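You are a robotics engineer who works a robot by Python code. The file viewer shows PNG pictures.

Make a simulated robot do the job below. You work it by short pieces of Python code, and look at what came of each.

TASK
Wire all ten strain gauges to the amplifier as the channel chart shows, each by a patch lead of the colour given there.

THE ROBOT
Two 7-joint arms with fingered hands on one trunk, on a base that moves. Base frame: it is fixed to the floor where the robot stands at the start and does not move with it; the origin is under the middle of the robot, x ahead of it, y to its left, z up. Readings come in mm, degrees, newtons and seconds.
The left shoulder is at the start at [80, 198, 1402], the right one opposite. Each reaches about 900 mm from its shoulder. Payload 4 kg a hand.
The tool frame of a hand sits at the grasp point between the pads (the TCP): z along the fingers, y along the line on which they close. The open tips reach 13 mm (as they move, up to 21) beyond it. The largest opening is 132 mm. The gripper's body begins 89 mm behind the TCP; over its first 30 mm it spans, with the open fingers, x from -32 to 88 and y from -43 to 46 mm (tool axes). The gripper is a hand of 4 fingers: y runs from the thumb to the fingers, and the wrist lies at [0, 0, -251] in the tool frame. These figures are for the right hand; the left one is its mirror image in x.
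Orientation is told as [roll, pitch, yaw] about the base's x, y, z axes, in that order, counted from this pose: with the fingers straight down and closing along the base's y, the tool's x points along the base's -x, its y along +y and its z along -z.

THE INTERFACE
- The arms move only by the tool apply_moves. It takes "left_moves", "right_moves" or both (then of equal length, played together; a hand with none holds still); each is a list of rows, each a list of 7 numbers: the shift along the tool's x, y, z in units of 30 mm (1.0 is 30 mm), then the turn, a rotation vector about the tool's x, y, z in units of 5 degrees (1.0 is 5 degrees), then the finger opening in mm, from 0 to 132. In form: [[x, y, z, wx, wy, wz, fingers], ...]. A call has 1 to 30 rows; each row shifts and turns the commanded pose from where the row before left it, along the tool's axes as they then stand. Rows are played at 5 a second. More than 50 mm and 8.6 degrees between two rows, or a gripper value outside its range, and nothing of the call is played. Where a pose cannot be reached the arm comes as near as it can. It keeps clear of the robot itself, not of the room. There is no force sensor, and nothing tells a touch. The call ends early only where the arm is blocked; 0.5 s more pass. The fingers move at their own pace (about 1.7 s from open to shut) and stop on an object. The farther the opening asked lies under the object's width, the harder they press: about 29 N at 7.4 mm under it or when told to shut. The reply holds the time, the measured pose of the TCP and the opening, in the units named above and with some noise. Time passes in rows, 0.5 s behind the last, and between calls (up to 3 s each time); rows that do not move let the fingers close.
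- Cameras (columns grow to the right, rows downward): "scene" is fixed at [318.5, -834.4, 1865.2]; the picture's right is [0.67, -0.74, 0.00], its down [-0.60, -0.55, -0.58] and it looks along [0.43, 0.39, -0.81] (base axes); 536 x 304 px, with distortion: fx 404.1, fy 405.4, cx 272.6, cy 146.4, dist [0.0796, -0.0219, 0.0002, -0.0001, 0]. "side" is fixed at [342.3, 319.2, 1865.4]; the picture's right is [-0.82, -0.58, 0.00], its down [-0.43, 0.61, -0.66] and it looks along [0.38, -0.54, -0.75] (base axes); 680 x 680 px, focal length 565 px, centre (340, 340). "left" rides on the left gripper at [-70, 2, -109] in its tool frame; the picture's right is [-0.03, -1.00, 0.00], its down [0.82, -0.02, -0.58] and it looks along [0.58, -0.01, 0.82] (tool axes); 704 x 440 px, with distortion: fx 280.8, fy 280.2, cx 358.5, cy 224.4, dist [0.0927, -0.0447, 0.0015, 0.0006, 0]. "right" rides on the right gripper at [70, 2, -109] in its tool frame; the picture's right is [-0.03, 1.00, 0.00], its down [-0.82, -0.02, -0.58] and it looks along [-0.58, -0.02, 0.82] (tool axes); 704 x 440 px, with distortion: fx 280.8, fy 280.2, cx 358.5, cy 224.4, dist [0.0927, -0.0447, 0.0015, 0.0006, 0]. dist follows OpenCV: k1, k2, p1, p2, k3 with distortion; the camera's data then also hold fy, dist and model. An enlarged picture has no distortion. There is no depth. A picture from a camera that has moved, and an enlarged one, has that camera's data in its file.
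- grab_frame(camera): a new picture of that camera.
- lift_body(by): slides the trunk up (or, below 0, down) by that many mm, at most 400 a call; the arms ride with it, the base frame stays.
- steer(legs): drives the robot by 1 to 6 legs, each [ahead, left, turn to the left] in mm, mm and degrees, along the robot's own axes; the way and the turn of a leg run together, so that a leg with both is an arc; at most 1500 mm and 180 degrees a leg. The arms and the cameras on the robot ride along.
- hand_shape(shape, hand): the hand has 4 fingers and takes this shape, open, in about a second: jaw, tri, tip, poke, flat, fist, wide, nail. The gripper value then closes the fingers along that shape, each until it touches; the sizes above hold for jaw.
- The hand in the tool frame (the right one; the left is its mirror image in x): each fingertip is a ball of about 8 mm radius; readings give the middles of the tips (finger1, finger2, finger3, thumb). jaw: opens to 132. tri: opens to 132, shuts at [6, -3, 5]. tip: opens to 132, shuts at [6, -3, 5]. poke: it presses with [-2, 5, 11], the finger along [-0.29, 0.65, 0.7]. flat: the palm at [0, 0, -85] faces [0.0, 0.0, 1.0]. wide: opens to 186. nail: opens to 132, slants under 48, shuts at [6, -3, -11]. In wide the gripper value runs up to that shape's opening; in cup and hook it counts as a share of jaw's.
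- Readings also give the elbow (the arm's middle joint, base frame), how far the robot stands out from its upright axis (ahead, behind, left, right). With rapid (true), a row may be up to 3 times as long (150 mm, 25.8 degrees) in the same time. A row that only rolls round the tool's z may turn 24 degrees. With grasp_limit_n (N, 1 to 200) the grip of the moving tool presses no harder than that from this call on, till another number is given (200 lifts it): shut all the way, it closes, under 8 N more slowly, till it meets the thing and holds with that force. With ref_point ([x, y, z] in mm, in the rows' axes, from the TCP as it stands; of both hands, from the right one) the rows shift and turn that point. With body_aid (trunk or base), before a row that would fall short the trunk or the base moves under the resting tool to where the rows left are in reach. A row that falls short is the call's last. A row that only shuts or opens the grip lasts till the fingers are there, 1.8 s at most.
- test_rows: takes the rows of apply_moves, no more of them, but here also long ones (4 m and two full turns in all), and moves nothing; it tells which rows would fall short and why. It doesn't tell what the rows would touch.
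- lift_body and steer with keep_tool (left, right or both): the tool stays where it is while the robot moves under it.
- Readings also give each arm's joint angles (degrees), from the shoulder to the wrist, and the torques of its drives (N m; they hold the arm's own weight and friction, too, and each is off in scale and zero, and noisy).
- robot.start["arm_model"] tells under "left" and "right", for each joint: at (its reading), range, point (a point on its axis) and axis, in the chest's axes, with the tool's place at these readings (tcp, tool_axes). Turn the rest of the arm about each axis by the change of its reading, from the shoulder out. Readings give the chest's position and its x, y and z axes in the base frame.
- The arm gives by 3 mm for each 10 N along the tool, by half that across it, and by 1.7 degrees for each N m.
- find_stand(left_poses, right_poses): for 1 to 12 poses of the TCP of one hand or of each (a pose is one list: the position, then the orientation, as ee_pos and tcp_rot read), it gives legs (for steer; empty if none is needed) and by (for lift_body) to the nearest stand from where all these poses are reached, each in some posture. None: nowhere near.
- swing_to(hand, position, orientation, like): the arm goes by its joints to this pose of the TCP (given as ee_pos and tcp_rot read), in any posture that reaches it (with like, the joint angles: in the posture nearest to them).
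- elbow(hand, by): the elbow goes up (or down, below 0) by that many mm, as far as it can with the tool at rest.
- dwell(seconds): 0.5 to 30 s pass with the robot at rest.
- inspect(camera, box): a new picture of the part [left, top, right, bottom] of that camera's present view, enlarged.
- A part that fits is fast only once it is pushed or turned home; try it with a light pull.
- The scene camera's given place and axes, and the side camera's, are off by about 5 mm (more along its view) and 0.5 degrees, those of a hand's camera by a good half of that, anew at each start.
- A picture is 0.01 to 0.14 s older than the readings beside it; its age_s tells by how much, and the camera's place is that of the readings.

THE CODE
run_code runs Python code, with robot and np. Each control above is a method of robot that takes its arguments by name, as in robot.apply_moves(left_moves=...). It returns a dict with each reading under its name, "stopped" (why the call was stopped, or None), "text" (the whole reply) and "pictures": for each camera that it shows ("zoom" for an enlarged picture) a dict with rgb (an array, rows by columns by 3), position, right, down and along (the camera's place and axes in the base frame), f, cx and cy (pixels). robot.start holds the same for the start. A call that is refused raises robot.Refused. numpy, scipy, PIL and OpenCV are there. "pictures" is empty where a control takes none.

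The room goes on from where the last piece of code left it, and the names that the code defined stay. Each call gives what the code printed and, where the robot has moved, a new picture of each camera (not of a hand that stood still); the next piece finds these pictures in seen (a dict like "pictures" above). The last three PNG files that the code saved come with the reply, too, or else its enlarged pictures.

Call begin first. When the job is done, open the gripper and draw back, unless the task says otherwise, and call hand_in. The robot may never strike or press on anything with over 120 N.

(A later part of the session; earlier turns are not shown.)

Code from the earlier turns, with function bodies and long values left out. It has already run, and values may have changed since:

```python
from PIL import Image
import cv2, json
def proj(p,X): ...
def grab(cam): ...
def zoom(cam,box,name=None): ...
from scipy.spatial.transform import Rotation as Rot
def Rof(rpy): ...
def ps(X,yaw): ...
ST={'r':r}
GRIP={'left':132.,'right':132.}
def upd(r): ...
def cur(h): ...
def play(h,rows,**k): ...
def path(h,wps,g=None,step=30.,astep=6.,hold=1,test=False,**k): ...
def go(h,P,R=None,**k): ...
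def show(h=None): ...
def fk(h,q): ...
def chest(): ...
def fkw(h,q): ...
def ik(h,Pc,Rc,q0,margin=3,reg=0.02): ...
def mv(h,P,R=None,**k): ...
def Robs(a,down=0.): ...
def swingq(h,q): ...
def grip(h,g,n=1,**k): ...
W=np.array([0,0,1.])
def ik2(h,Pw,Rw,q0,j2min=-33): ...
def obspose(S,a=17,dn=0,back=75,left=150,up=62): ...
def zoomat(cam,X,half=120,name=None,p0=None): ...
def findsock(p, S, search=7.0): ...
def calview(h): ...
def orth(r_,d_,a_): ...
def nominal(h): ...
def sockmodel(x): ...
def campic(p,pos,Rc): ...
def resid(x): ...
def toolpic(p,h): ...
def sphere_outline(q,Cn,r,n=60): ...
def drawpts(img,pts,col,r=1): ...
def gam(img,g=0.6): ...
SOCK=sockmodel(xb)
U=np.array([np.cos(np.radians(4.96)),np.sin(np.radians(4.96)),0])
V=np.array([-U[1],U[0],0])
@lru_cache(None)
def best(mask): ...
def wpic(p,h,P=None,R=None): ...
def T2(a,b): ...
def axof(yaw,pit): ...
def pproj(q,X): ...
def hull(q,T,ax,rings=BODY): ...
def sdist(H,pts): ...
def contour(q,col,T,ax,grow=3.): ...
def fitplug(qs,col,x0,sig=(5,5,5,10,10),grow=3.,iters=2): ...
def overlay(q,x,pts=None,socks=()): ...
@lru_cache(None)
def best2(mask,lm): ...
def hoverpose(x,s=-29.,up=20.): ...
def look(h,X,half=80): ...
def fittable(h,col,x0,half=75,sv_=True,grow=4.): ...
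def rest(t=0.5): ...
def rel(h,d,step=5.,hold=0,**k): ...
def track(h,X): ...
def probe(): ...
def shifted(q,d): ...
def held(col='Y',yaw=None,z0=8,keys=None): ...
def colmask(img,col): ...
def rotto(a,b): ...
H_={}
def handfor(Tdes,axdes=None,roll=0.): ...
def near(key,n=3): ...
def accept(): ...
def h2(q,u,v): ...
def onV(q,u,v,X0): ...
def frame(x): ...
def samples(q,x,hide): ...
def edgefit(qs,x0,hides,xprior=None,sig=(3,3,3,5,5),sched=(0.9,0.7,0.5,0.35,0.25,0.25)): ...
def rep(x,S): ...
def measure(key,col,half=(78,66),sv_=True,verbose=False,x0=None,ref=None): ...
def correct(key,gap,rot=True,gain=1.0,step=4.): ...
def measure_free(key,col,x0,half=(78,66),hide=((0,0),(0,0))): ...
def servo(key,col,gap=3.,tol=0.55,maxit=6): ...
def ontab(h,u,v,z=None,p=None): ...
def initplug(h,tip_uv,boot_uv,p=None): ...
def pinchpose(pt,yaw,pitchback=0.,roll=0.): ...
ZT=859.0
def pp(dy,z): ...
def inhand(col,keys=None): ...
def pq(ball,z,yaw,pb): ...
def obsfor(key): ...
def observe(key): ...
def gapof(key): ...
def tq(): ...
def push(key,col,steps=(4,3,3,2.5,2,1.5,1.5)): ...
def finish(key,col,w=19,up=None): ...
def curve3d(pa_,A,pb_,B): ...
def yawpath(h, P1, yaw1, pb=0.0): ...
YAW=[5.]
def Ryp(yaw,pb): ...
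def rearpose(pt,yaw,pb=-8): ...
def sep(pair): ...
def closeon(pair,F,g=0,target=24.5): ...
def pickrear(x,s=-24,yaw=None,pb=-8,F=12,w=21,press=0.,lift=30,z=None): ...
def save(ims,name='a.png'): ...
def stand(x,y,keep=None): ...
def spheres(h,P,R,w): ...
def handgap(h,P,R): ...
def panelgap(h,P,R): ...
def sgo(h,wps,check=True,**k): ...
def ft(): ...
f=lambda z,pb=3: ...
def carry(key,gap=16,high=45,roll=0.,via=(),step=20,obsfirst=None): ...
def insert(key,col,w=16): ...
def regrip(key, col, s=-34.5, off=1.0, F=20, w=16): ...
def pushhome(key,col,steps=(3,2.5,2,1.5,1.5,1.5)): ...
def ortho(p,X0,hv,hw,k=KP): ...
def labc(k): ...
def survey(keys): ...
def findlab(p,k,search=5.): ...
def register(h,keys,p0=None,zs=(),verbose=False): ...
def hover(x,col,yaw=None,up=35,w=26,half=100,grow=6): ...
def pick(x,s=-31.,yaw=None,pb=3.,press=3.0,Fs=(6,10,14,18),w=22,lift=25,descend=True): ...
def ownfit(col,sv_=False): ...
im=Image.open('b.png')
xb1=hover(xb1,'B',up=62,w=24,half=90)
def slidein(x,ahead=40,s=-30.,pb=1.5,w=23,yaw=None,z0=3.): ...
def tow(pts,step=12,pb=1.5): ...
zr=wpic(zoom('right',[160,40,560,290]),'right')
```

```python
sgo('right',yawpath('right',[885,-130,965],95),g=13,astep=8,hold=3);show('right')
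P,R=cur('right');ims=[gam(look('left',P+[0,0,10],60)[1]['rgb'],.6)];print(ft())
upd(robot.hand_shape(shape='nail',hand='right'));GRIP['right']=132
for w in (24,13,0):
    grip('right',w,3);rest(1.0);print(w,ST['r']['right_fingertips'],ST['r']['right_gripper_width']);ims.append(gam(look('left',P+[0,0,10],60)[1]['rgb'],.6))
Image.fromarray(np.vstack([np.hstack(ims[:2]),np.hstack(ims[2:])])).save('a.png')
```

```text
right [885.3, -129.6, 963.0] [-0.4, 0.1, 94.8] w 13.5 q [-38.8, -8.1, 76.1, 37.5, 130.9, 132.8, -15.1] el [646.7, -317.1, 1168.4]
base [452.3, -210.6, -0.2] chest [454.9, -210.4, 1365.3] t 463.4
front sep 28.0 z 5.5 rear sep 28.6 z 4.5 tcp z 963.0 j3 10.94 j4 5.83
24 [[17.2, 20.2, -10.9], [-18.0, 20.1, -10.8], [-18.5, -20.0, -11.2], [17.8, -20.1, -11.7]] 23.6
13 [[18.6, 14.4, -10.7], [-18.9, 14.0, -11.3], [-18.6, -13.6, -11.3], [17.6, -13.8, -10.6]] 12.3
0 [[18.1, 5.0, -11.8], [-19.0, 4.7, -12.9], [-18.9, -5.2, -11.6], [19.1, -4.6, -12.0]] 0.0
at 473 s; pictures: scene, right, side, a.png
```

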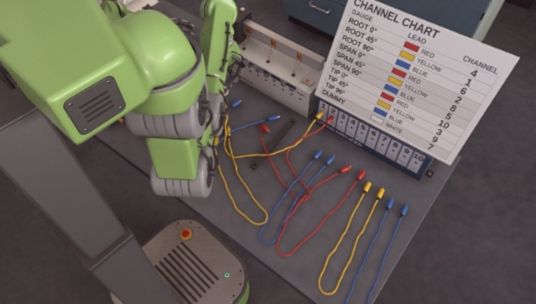

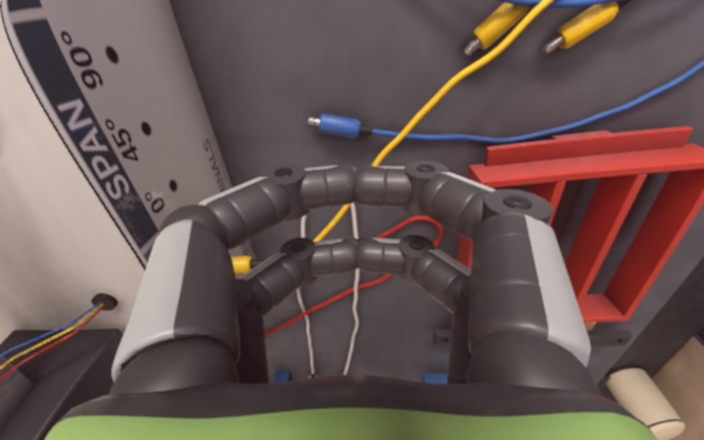

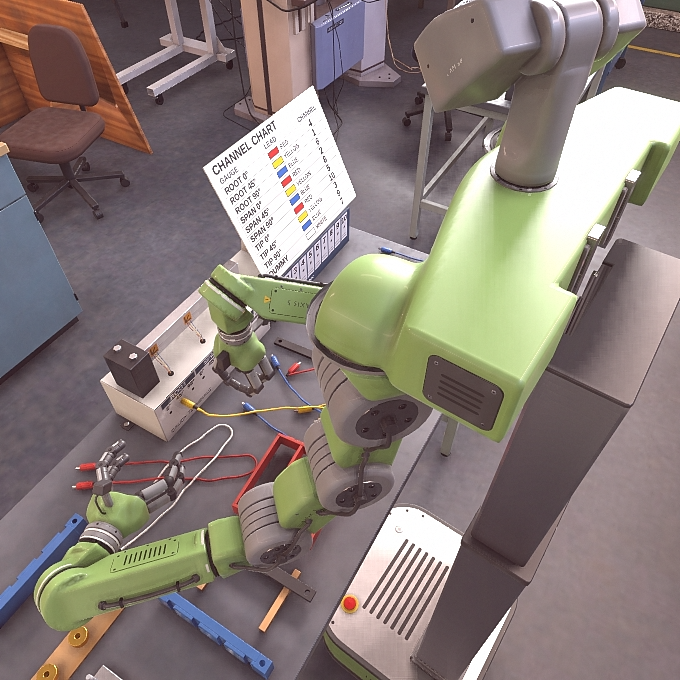

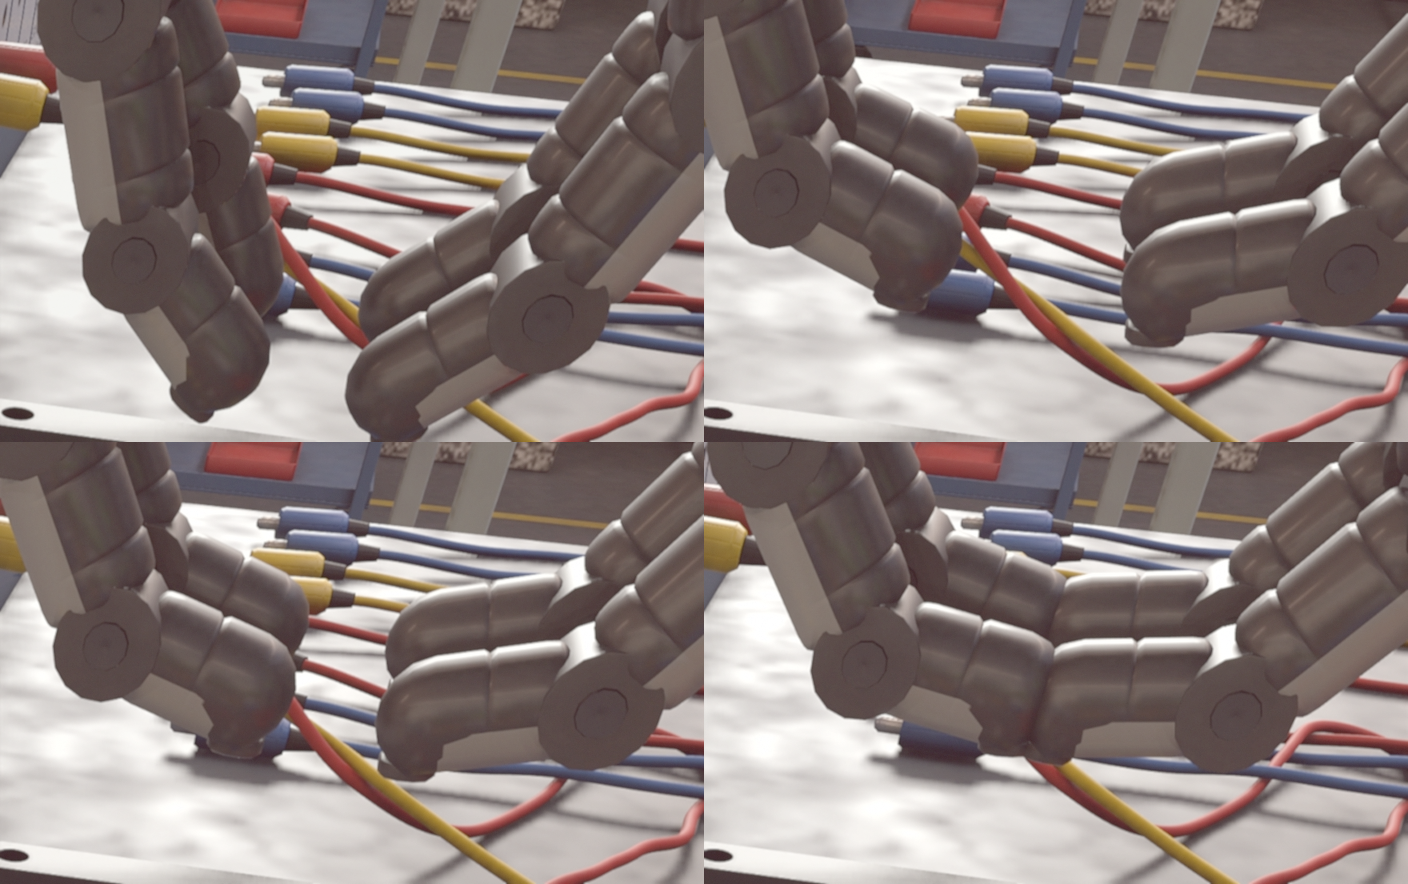

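```python
TZ=[-11.]
def pinchpose(pt,yaw,pitchback=0.,roll=0.):
    R=Rot.from_euler('z',yaw,degrees=True).as_matrix()@Rof([roll,pitchback,0]);return np.array(pt,float)-R@np.array([-18,0,TZ[0]]),R
def shape(sh):
    upd(robot.hand_shape(shape=sh,hand='right'));GRIP['right']=ST['r']['right_gripper_width'];TZ[0]=-11. if sh=='nail' else 5.
def spheres(h,P,R,w):
    sx=1 if h=='right' else -1;L=[];nail=(h=='right' and TZ[0]<0 and w<50)
    yo=w/2+8;yk=max(40,yo*0.5+33)
    for x_ in(-18,18):
        for s_ in(-1,1):
            if nail: L+=[(x_,s_*yo,-11,11),(x_,s_*(yo+20),-18,13),(x_,s_*(yk+10),-45,16),(x_,s_*(yk+32)/2,-72,17)]
            else: L+=[(x_,s_*yo,5,11),(x_,s_*(yo+yk+6)/2,-15,14),(x_,s_*yk,-42,16),(x_,s_*(yk+28)/2,-70,17)]
    L+=[(0,0,-110,52),(0,0,-150,45),(0,0,-195,42),(0,0,-245,50),(sx*75,0,-118,26),(sx*55,0,-145,22)]
    L=np.array(L,float);return P+L[:,:3]@R.T,L[:,3]
grip('right',24,2)
xb1=initplug('right',(324,309),(347,217),zr);print(xb1)
xb1=hover(xb1,'B',yaw=xb1[3]-8,up=32,w=24,half=100)
```

```text
[ 960.32 -279.67  855.2   -29.99    0.  ]
table fit [ 961.17 -280.66  855.2   -29.74   -0.  ] [41.]
at 479 s; pictures: scene, right, side, a.png
```

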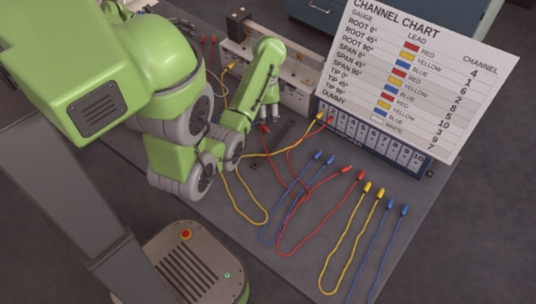

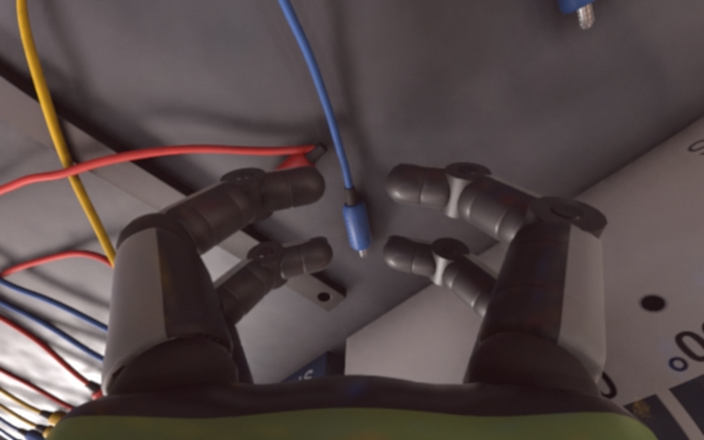

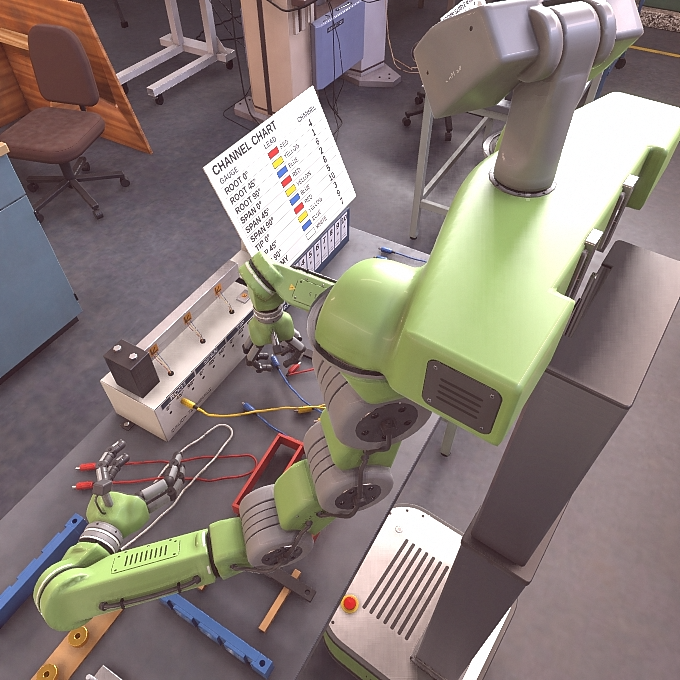

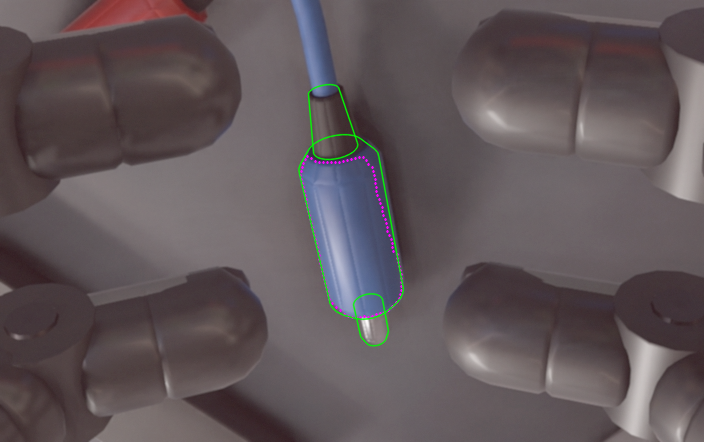

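```python
def footprint(q,x,s=-30.,yaw=None,w=24,nail=None,im=None,col=(0,255,0),rear=False):
    nail=TZ[0]<0 if nail is None else nail;yaw=x[3] if yaw is None else yaw
    im=gam(q['rgb'],.75).copy() if im is None else im
    a=axof(yaw,0);b=np.cross(W,a);pt=np.array([x[0],x[1],855.])+s*axof(x[3],0)+(36*a if rear else 0);out=w/2+8+(29 if nail else 20)
    for d in(0,-36):
        for sg in(-1,1):
            c_=[pt+(d+u)*a+sg*v*b for u,v in((-7,w/2),(7,w/2),(10.5,out),(-10.5,out))]
            cv2.polylines(im,[(proj(q,c_)*16).round().astype(np.int32)],True,col,1,cv2.LINE_AA,4)
    return im
save([footprint(zr,xb1,-27,-36),footprint(zr,xb1,-29,-44,w=26)])
```

```text
at 479 s; pictures: a.png
```

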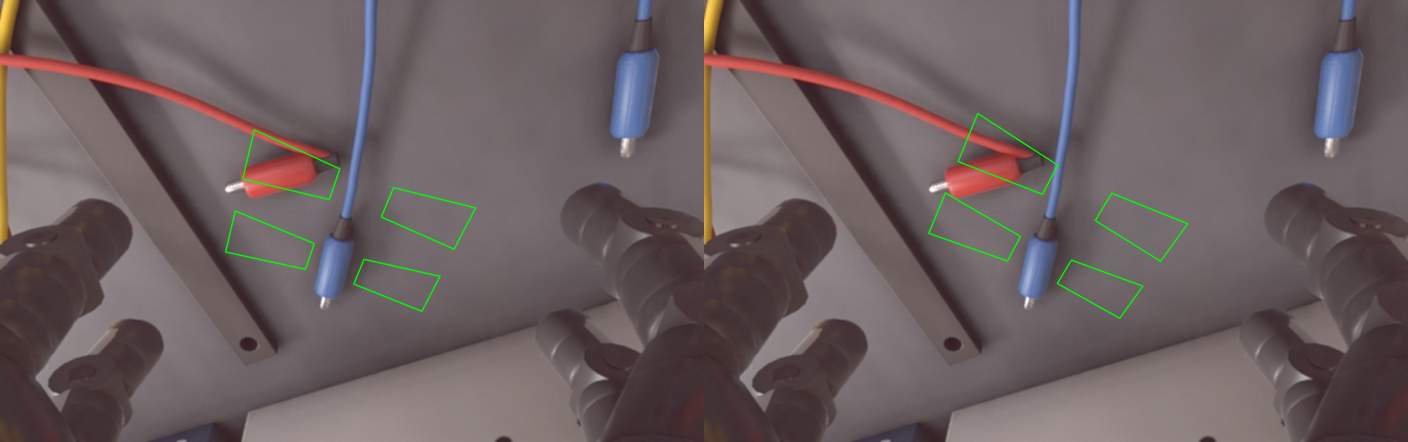

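```python
slidein(xb1,ahead=27,s=-29,pb=1,w=24,yaw=-27,z0=3.5);print(ft())
```

```text
front sep 39.2 z -11.1 rear sep 40.0 z -10.8 tcp z 852.2 j3 10.13 j4 5.03
at 483 s; pictures: scene, right, side, a.png
```

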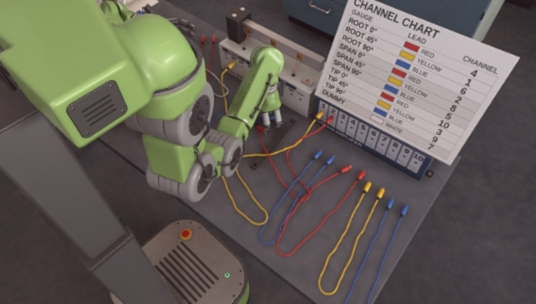

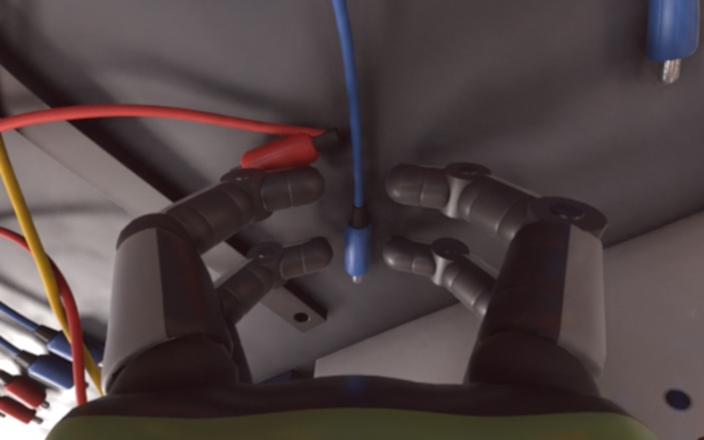

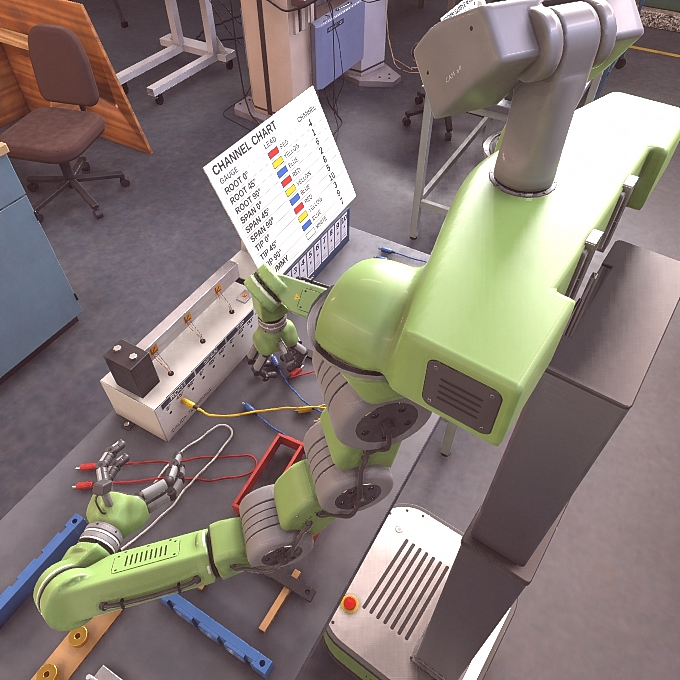

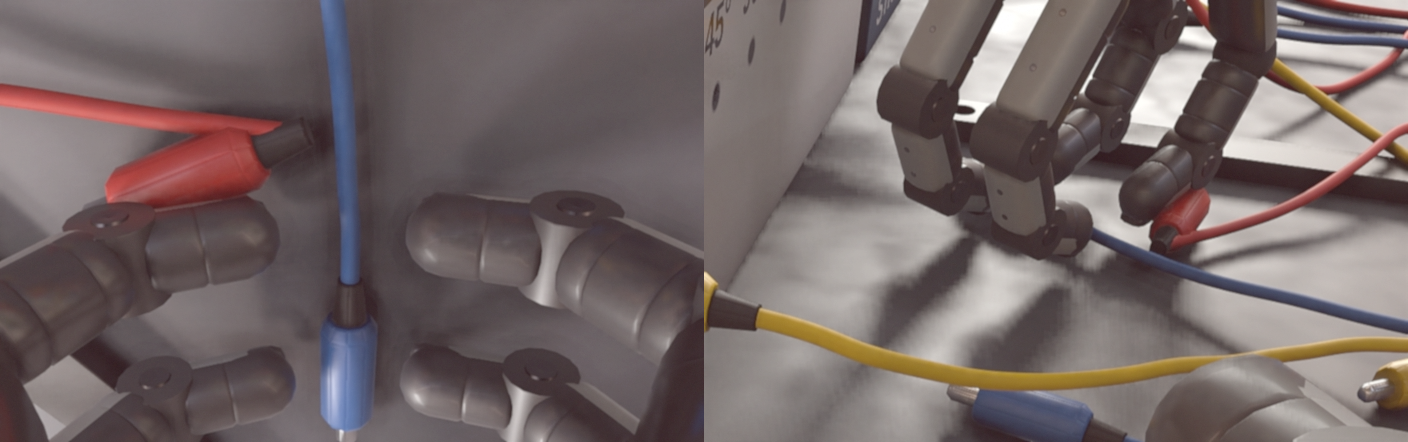

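```python
ZB=[225,140,495,310]
def picknail(x,s=-29.,yaw=None,pb=1.,press=1.5,w=24,lift=25,descend=True,F=16):
    ax=axof(x[3],0);pt=np.array([x[0],x[1],0])+s*ax;yaw=x[3] if yaw is None else yaw
    if yaw<YAW[0]-180: yaw+=360
    f=lambda z:pinchpose([pt[0],pt[1],z],yaw,pb)
    if descend:
        if abs(GRIP['right']-w)>0.1: grip('right',w,2,grasp_limit_n=200)
        sgo('right',[f(ZT+14)],step=8,hold=2)
    sgo('right',[f(ZT-press)],step=3,hold=1);a=gam(zoom('right',ZB)['rgb'],.7);print('down',ft())
    grip('right',0,2,grasp_limit_n=5);rest(1.0);print('5N',ft())
    grip('right',0,2,grasp_limit_n=9);rest(.6);print('9N',ft())
    rel('right',[0,0,lift],step=5,hold=2);print('up',ft())
    grip('right',0,2,grasp_limit_n=F);rest(1.0);print('firm',ft())
    H_['tip']=np.array([-18+s,0,-7.5-(-s)*np.sin(np.radians(pb))]);H_['ax']=Rof([0,pb,0]).T@np.array([1.,0,0]);YAW[0]=yaw
    save([a,gam(zoom('right',ZB)['rgb'],.7)])
    return 18<sep('front')<29
print(picknail(xb1,yaw=-27,descend=False))
P,R=cur('right');save([gam(look('left',P,65)[1]['rgb'],.6)],'b.png')
```

```text
down front sep 39.2 z -11.1 rear sep 40.0 z -10.8 tcp z 847.3 j3 9.95 j4 5.25
5N front sep 25.3 z -11.2 rear sep 14.2 z -10.2 tcp z 847.3 j3 10.33 j4 5.27
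9N front sep 24.7 z -11.6 rear sep 14.2 z -10.6 tcp z 847.3 j3 10.45 j4 5.42
up front sep 24.7 z -11.6 rear sep 14.2 z -10.6 tcp z 873.4 j3 10.62 j4 5.35
firm front sep 23.7 z -11.8 rear sep 14.2 z -10.6 tcp z 873.4 j3 10.63 j4 5.39
True
at 490 s; pictures: scene, right, side, a.png, b.png
```

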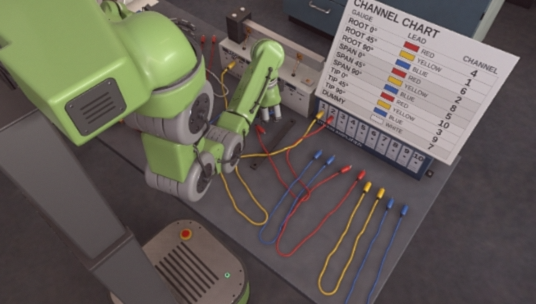

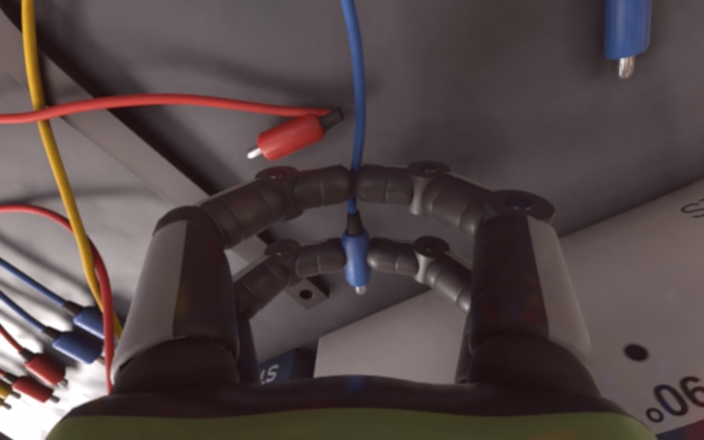

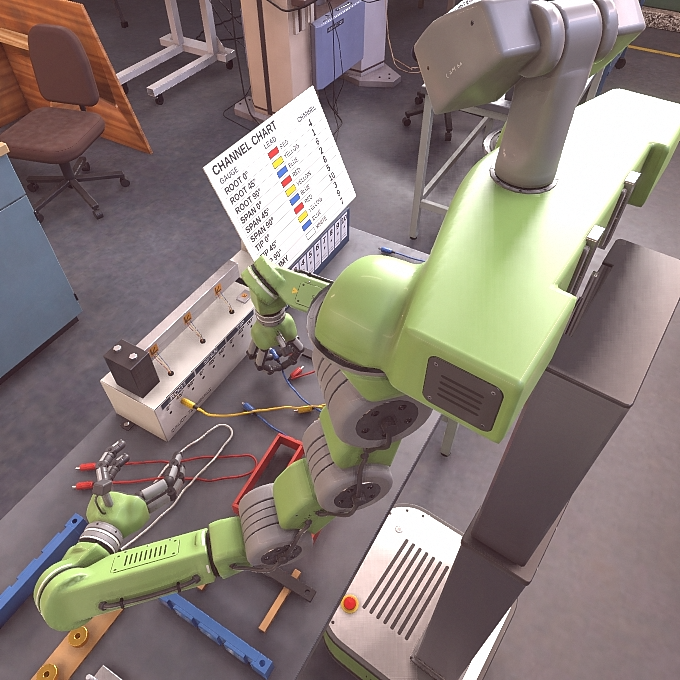

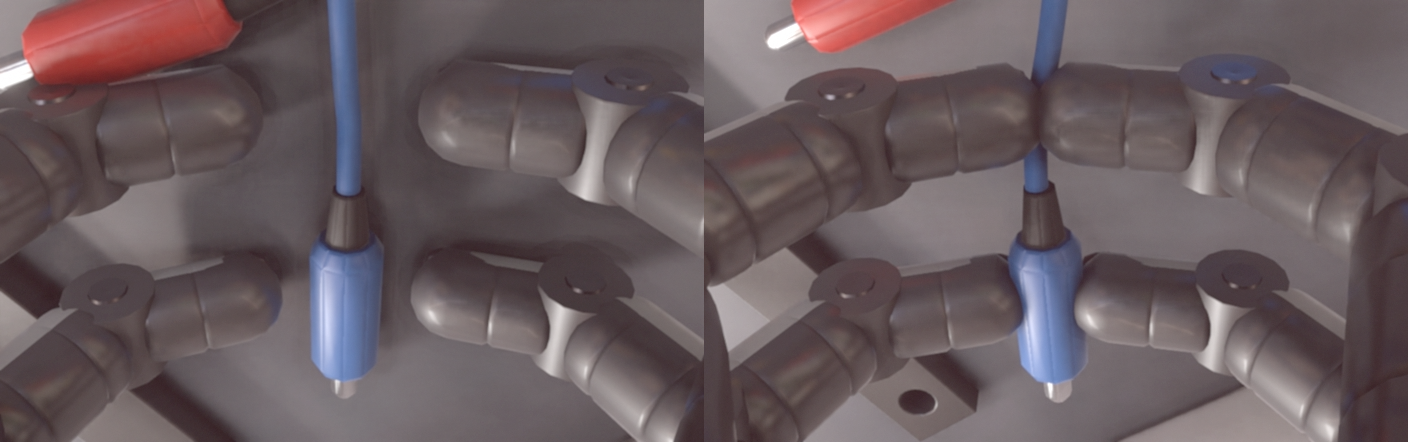

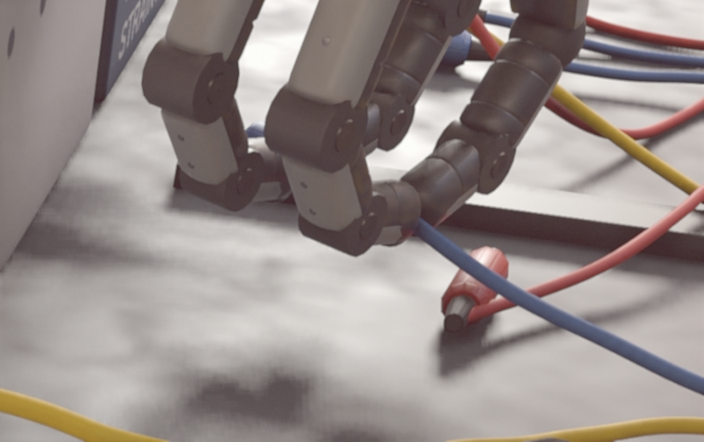

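```python
tow([(935,-275,935,-35),(935,-330,948,-55),(935,-400,950,-62),(940,-490,950,-62),(945,-570,945,-60)],step=10)
zs=zoom('scene',[170,70,390,250],'b');im=Image.open('b.png');im.resize((im.width*2,im.height*2),Image.LANCZOS).save('b.png')
```

```text
(935, -275, 935, -35) front sep 23.7 z -11.8 rear sep 13.9 z -10.9 tcp z 922.3 j3 11.23 j4 5.08
(935, -330, 948, -55) front sep 23.7 z -11.8 rear sep 15.3 z -10.7 tcp z 939.5 j3 10.72 j4 5.33
(935, -400, 950, -62) front sep 23.7 z -11.8 rear sep 14.3 z -10.7 tcp z 939.8 j3 11.0 j4 5.3
(940, -490, 950, -62) front sep 23.7 z -11.8 rear sep 14.3 z -10.7 tcp z 937.9 j3 11.15 j4 5.58
(945, -570, 945, -60) front sep 23.7 z -11.8 rear sep 14.3 z -10.7 tcp z 934.4 j3 11.5 j4 5.55
at 500 s; pictures: scene, right, side, b.png
```

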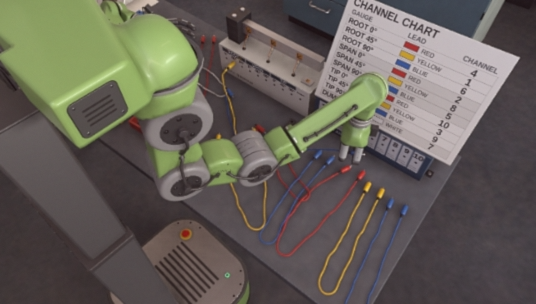

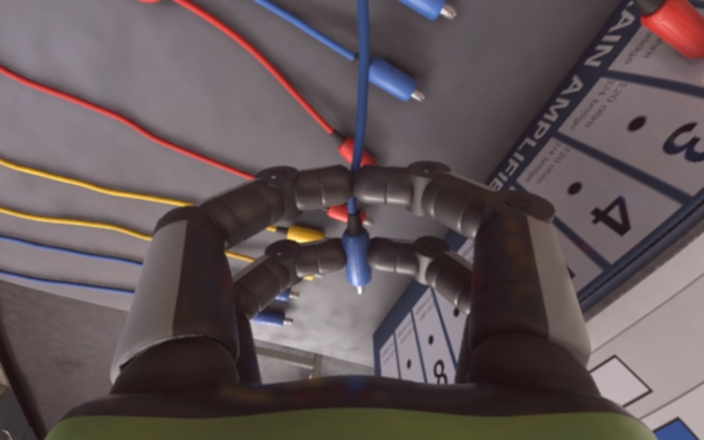

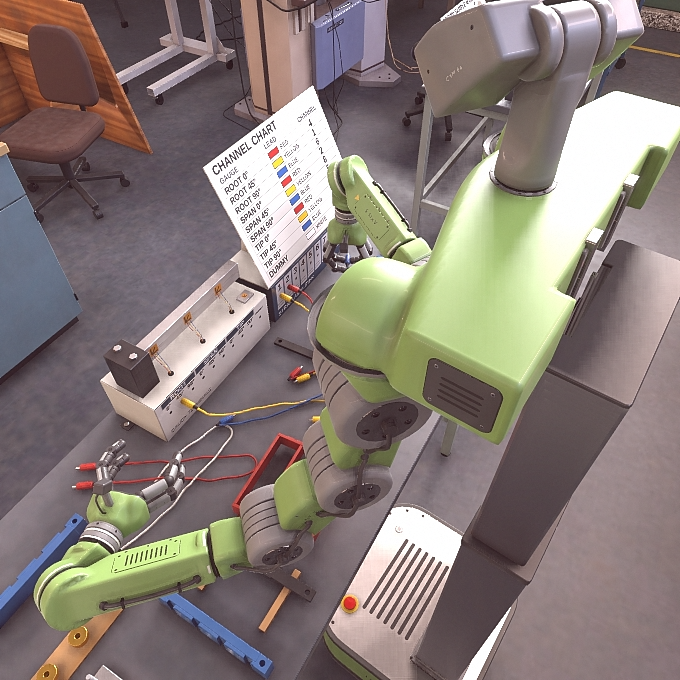

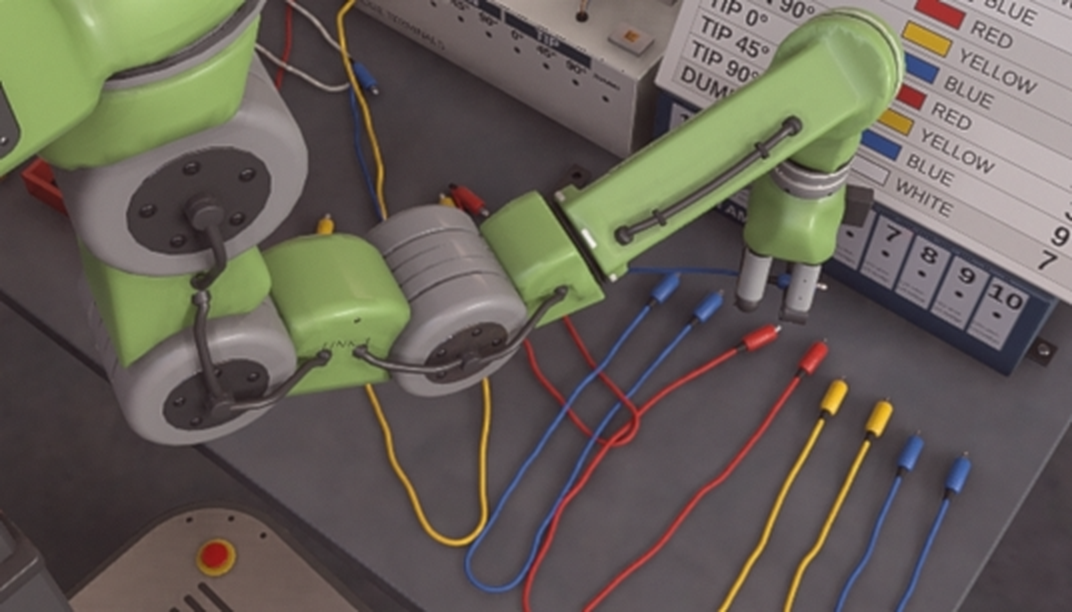

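```python
show()
import inspect as _i
ps=[robot.grab_frame(camera=c)['pictures'][c] for c in ['scene','side','right']]
from PIL import Image
for p,c in zip(ps,['scene','side','right']): Image.fromarray(p['rgb']).save(c+'.png')
```

```text
left [912.1, 99.2, 972.4] [-0.5, -79.9, -65.8] w 91.1 q [51.1, 9.5, 16.8, 62.6, 147.1, -158.2, 62.6] el [616.9, 88.5, 1060.0]
right [935.6, -553.2, 934.4] [0.1, 1.8, -60.1] w 1.3 q [20.2, -6.8, 58.8, 57.9, 124.2, 144.3, 72.9] el [656.7, -455.2, 1118.6]
base [452.3, -210.6, -0.2] chest [455.8, -212.9, 1359.6] t 500.2
at 500 s; pictures: scene.png, side.png, right.png
```

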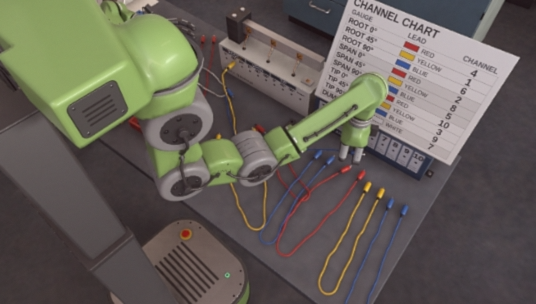

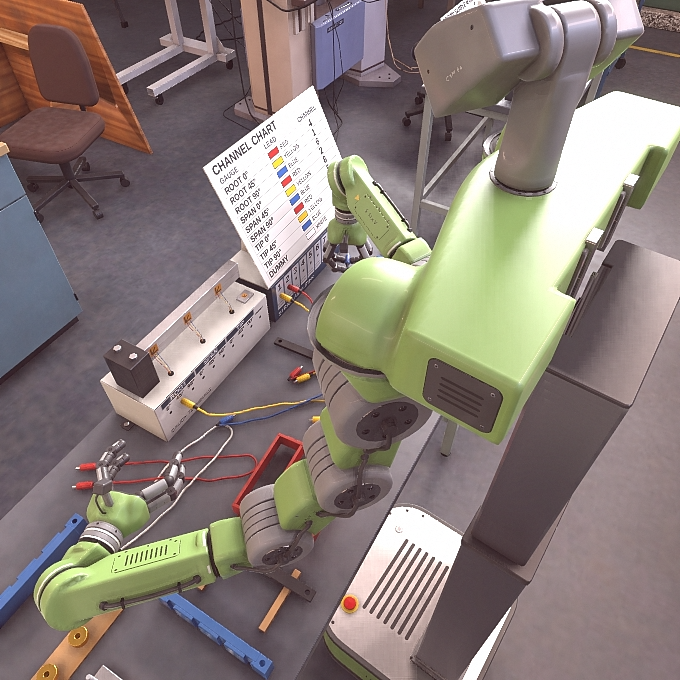

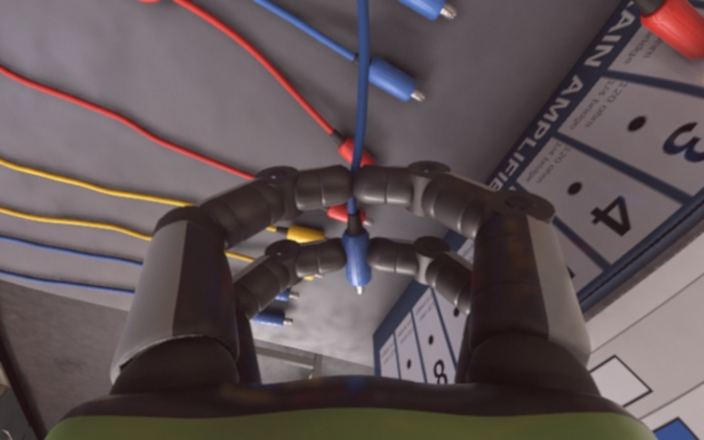

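```python
carry('A5')
x=measure('A5','B')
```

```text
left [929.9, -394.1, 974.8] [-0.4, -82.1, -69.3] w 91.1 q [-25.0, -8.3, 16.1, 85.1, 90.2, -53.2, 25.9] el [563.3, -28.6, 1029.5]
base [452.3, -210.6, -0.2] chest [452.5, -212.7, 1359.1] t 509.2
front sep 23.7 z -11.8 rear sep 14.7 z -10.3 tcp z 911.3 j3 11.89 j4 5.41
A5 gap 17.44 left 2.07 up 1.75 yaw 1.50 pitch 0.41 [[56, 15, 17], [22, 0, 0]] tip/tool [-44.8   0.5  -9.1] socks A4A5A6 14 / A3A4a4A5a5 10
at 511 s; pictures: scene, right, left, side, a.png
```

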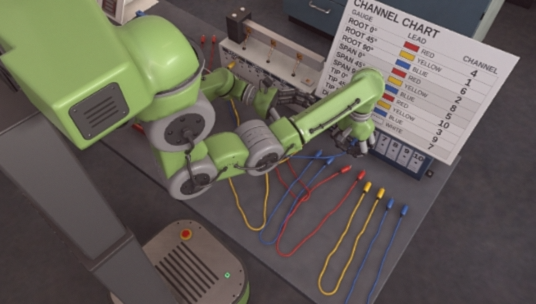

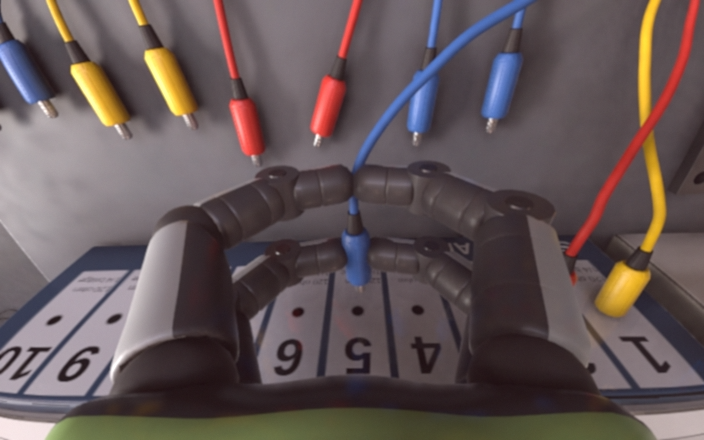

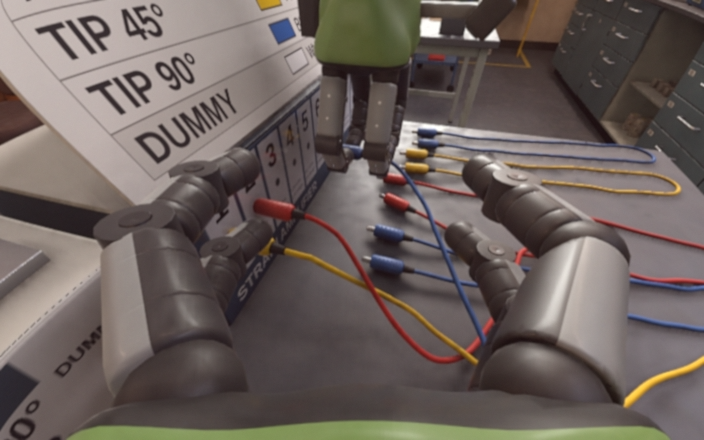

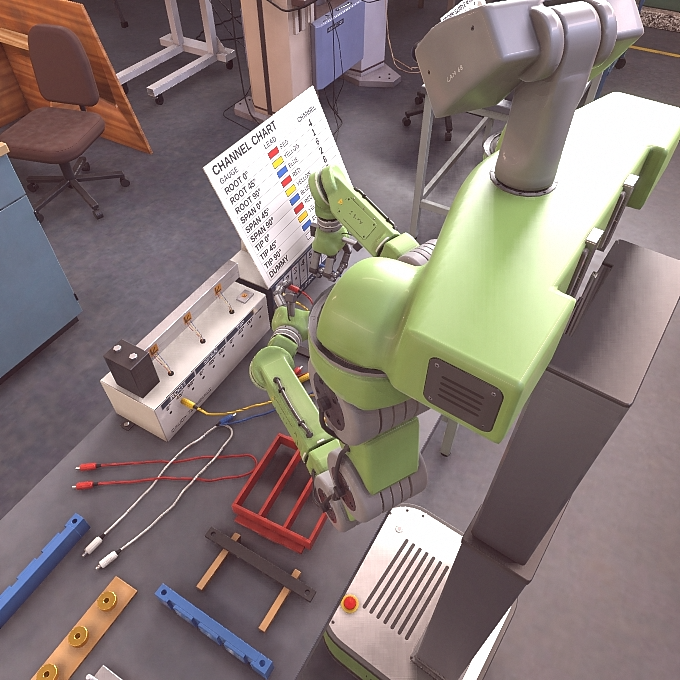

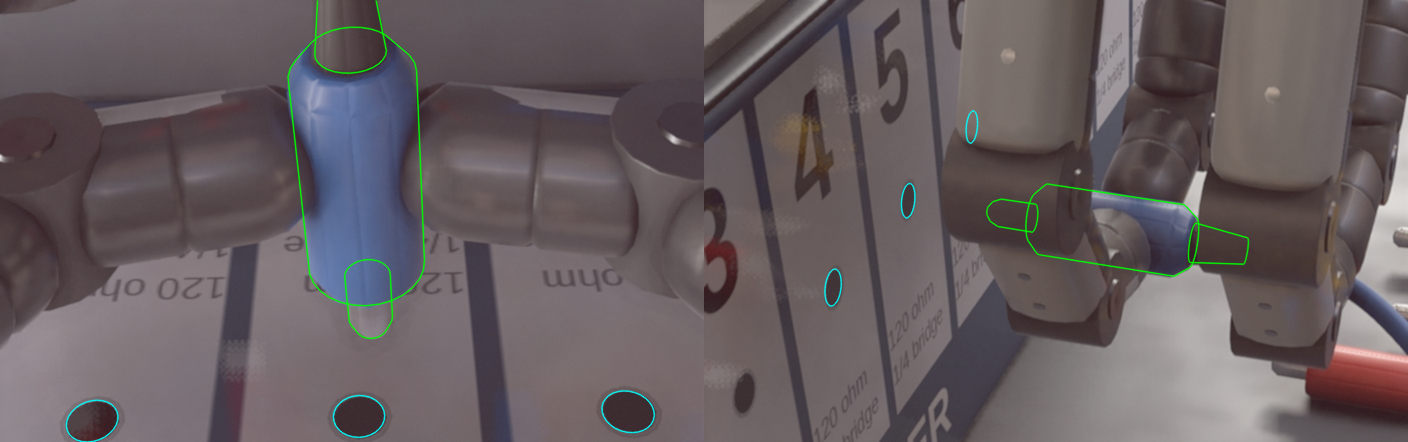

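```python
accept()
sgo('right',[handfor(SOCK['A5']-16*U,roll=25)],step=8,astep=5,hold=2);print(ft())
x=measure('A5','B')
```

```text
front sep 23.7 z -11.8 rear sep 14.3 z -11.1 tcp z 912.2 j3 11.5 j4 5.81
A5 gap 15.84 left -1.12 up 0.30 yaw -0.42 pitch 0.27 [[55, 14, 17], [14, 18, 25]] tip/tool [-45.5   0.4  -8.3] socks A4A5 8 / A3A4a4A5a5A6 12
at 513 s; pictures: scene, right, side, a.png
```

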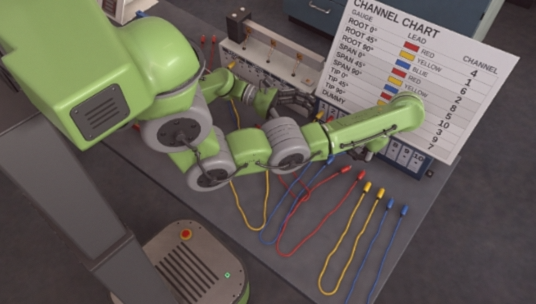

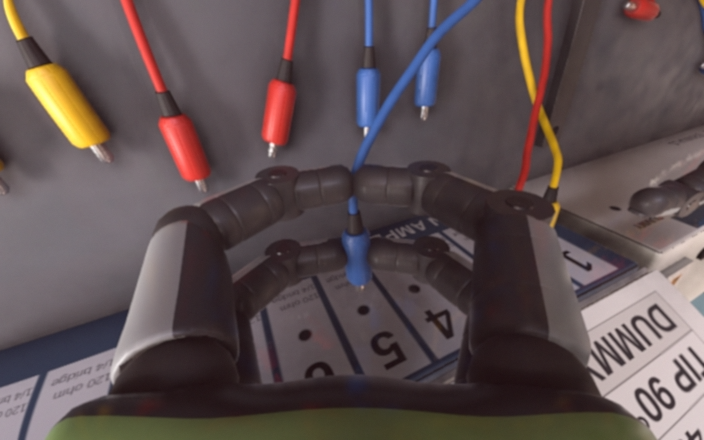

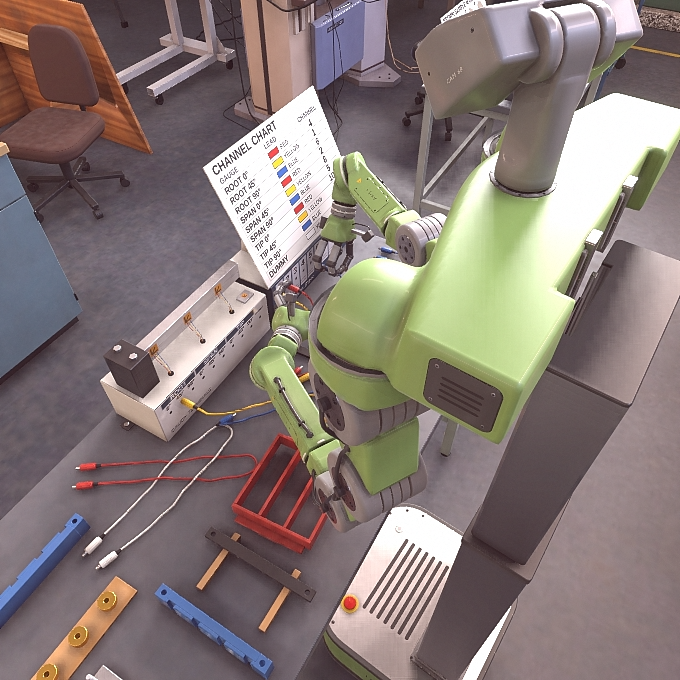

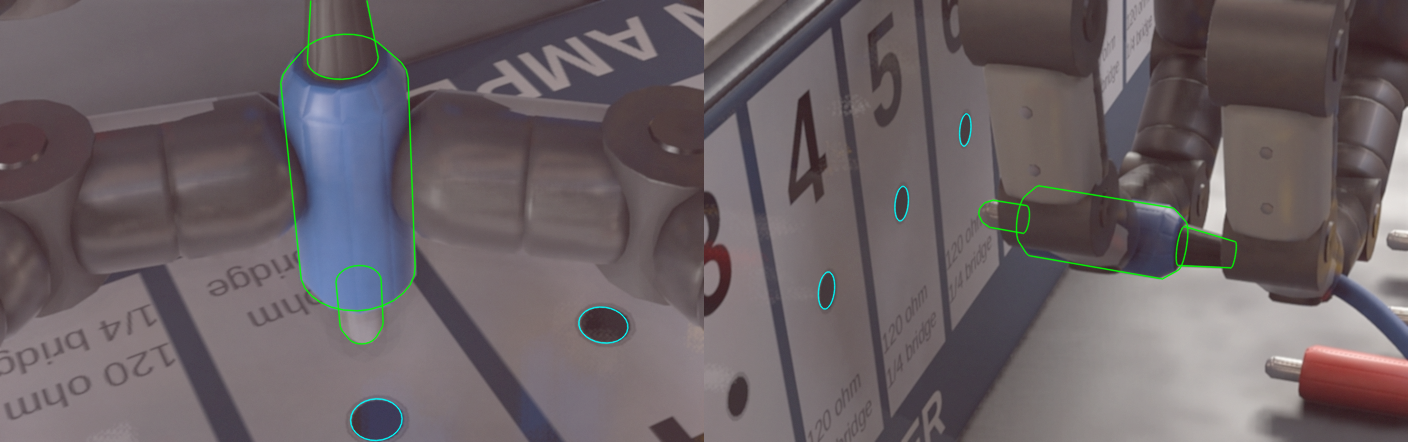

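```python
accept();print(servo('A5','B'))
```

```text
A5 gap 6.78 left 0.60 up -0.43 yaw -0.45 pitch 0.20 [[53, 14, 24], [18, 11, 26]] tip/tool [-45.8   0.5  -8.1] socks A5 7 / A3A4a4A5a5 9
A5 gap 2.77 left -0.36 up -0.42 yaw -0.49 pitch 0.86 [[49, 12, 22], [21, 6, 22]] tip/tool [-44.9   0.5  -9. ] socks  5 / A3A4a4A5a5 9
A5 gap 3.00 left -0.29 up -0.31 yaw -0.39 pitch 0.78 [[50, 13, 24], [22, 7, 23]] tip/tool [-44.9   0.5  -9. ] socks  5 / A3A4a4A5a5 9
True
at 515 s; pictures: scene, right, side, a.png
```

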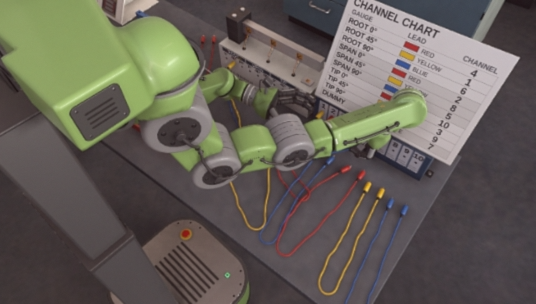

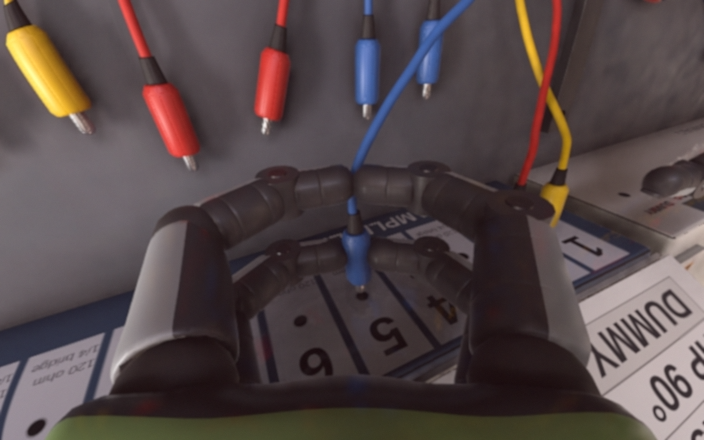

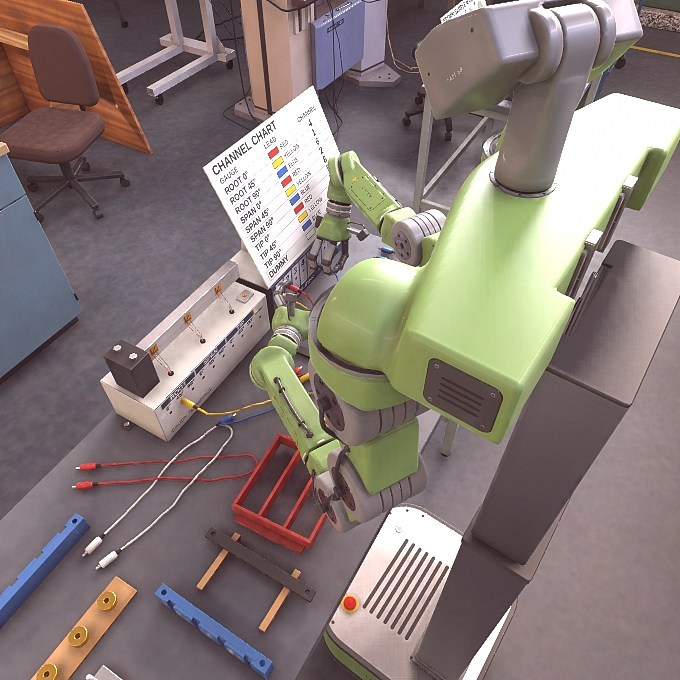

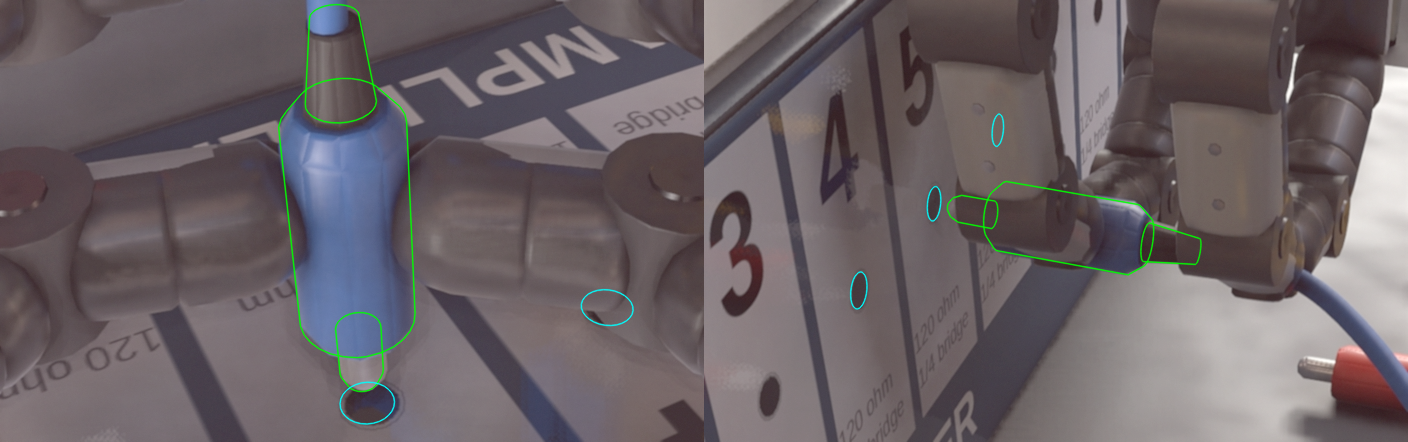

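```python
rel('right',0.6*W+0.2*V,step=2,hold=1);measure('A5','B')
ok=push('A5','B');print(ok)
```

```text
A5 gap 3.27 left 0.25 up 0.54 yaw -0.43 pitch 0.54 [[47, 13, 22], [22, 6, 22]] tip/tool [-45.    0.4  -8.8] socks  5 / A3A4a4A5a5 9
A5 gap -2.82 left -0.06 up 0.77 yaw -0.24 pitch 0.10 [[52, 0, 22], [20, 0, 17]] tip/tool [-44.8   0.1  -8.4] socks  6 / A3a3A4A7 7
    cmd 4.0 j2 24.1 j6 0.26 j1 -0.8 sep 23.7
A5 gap -4.31 left 0.04 up 0.84 yaw -0.57 pitch 1.44 [[55, 0, 29], [18, 2, 15]] tip/tool [-44.6   0.3  -9.2] socks  6 / A3a3A4 6
    cmd 7.0 j2 25.6 j6 0.22 j1 -1.4 sep 23.7
A5 gap -5.69 left 0.08 up 0.65 yaw -0.76 pitch 1.79 [[56, 0, 21], [17, 0, 15]] tip/tool [-44.7   0.4  -9.3] socks  6 / A3a3A4A7 7
    cmd 10.0 j2 26.8 j6 -0.24 j1 -1.9 sep 23.7
A5 gap -9.58 left 0.15 up 0.67 yaw -0.53 pitch 1.21 [[52, 0, 28], [19, 0, 3]] tip/tool [-44.7   0.5  -9.3] socks  5 / A3a3A4A7 7
    cmd 12.5 j2 25.2 j6 0.11 j1 -1.4 sep 23.7
A5 gap -10.16 left 0.24 up 0.17 yaw 0.07 pitch -0.65 [[49, 0, 27], [15, 0, 17]] tip/tool [-44.6   0.3  -8.5] socks  5 / A3a3A4 5
    cmd 14.5 j2 27.4 j6 -0.59 j1 -1.6 sep 23.7
True
at 520 s; pictures: scene, right, side, a.png
```

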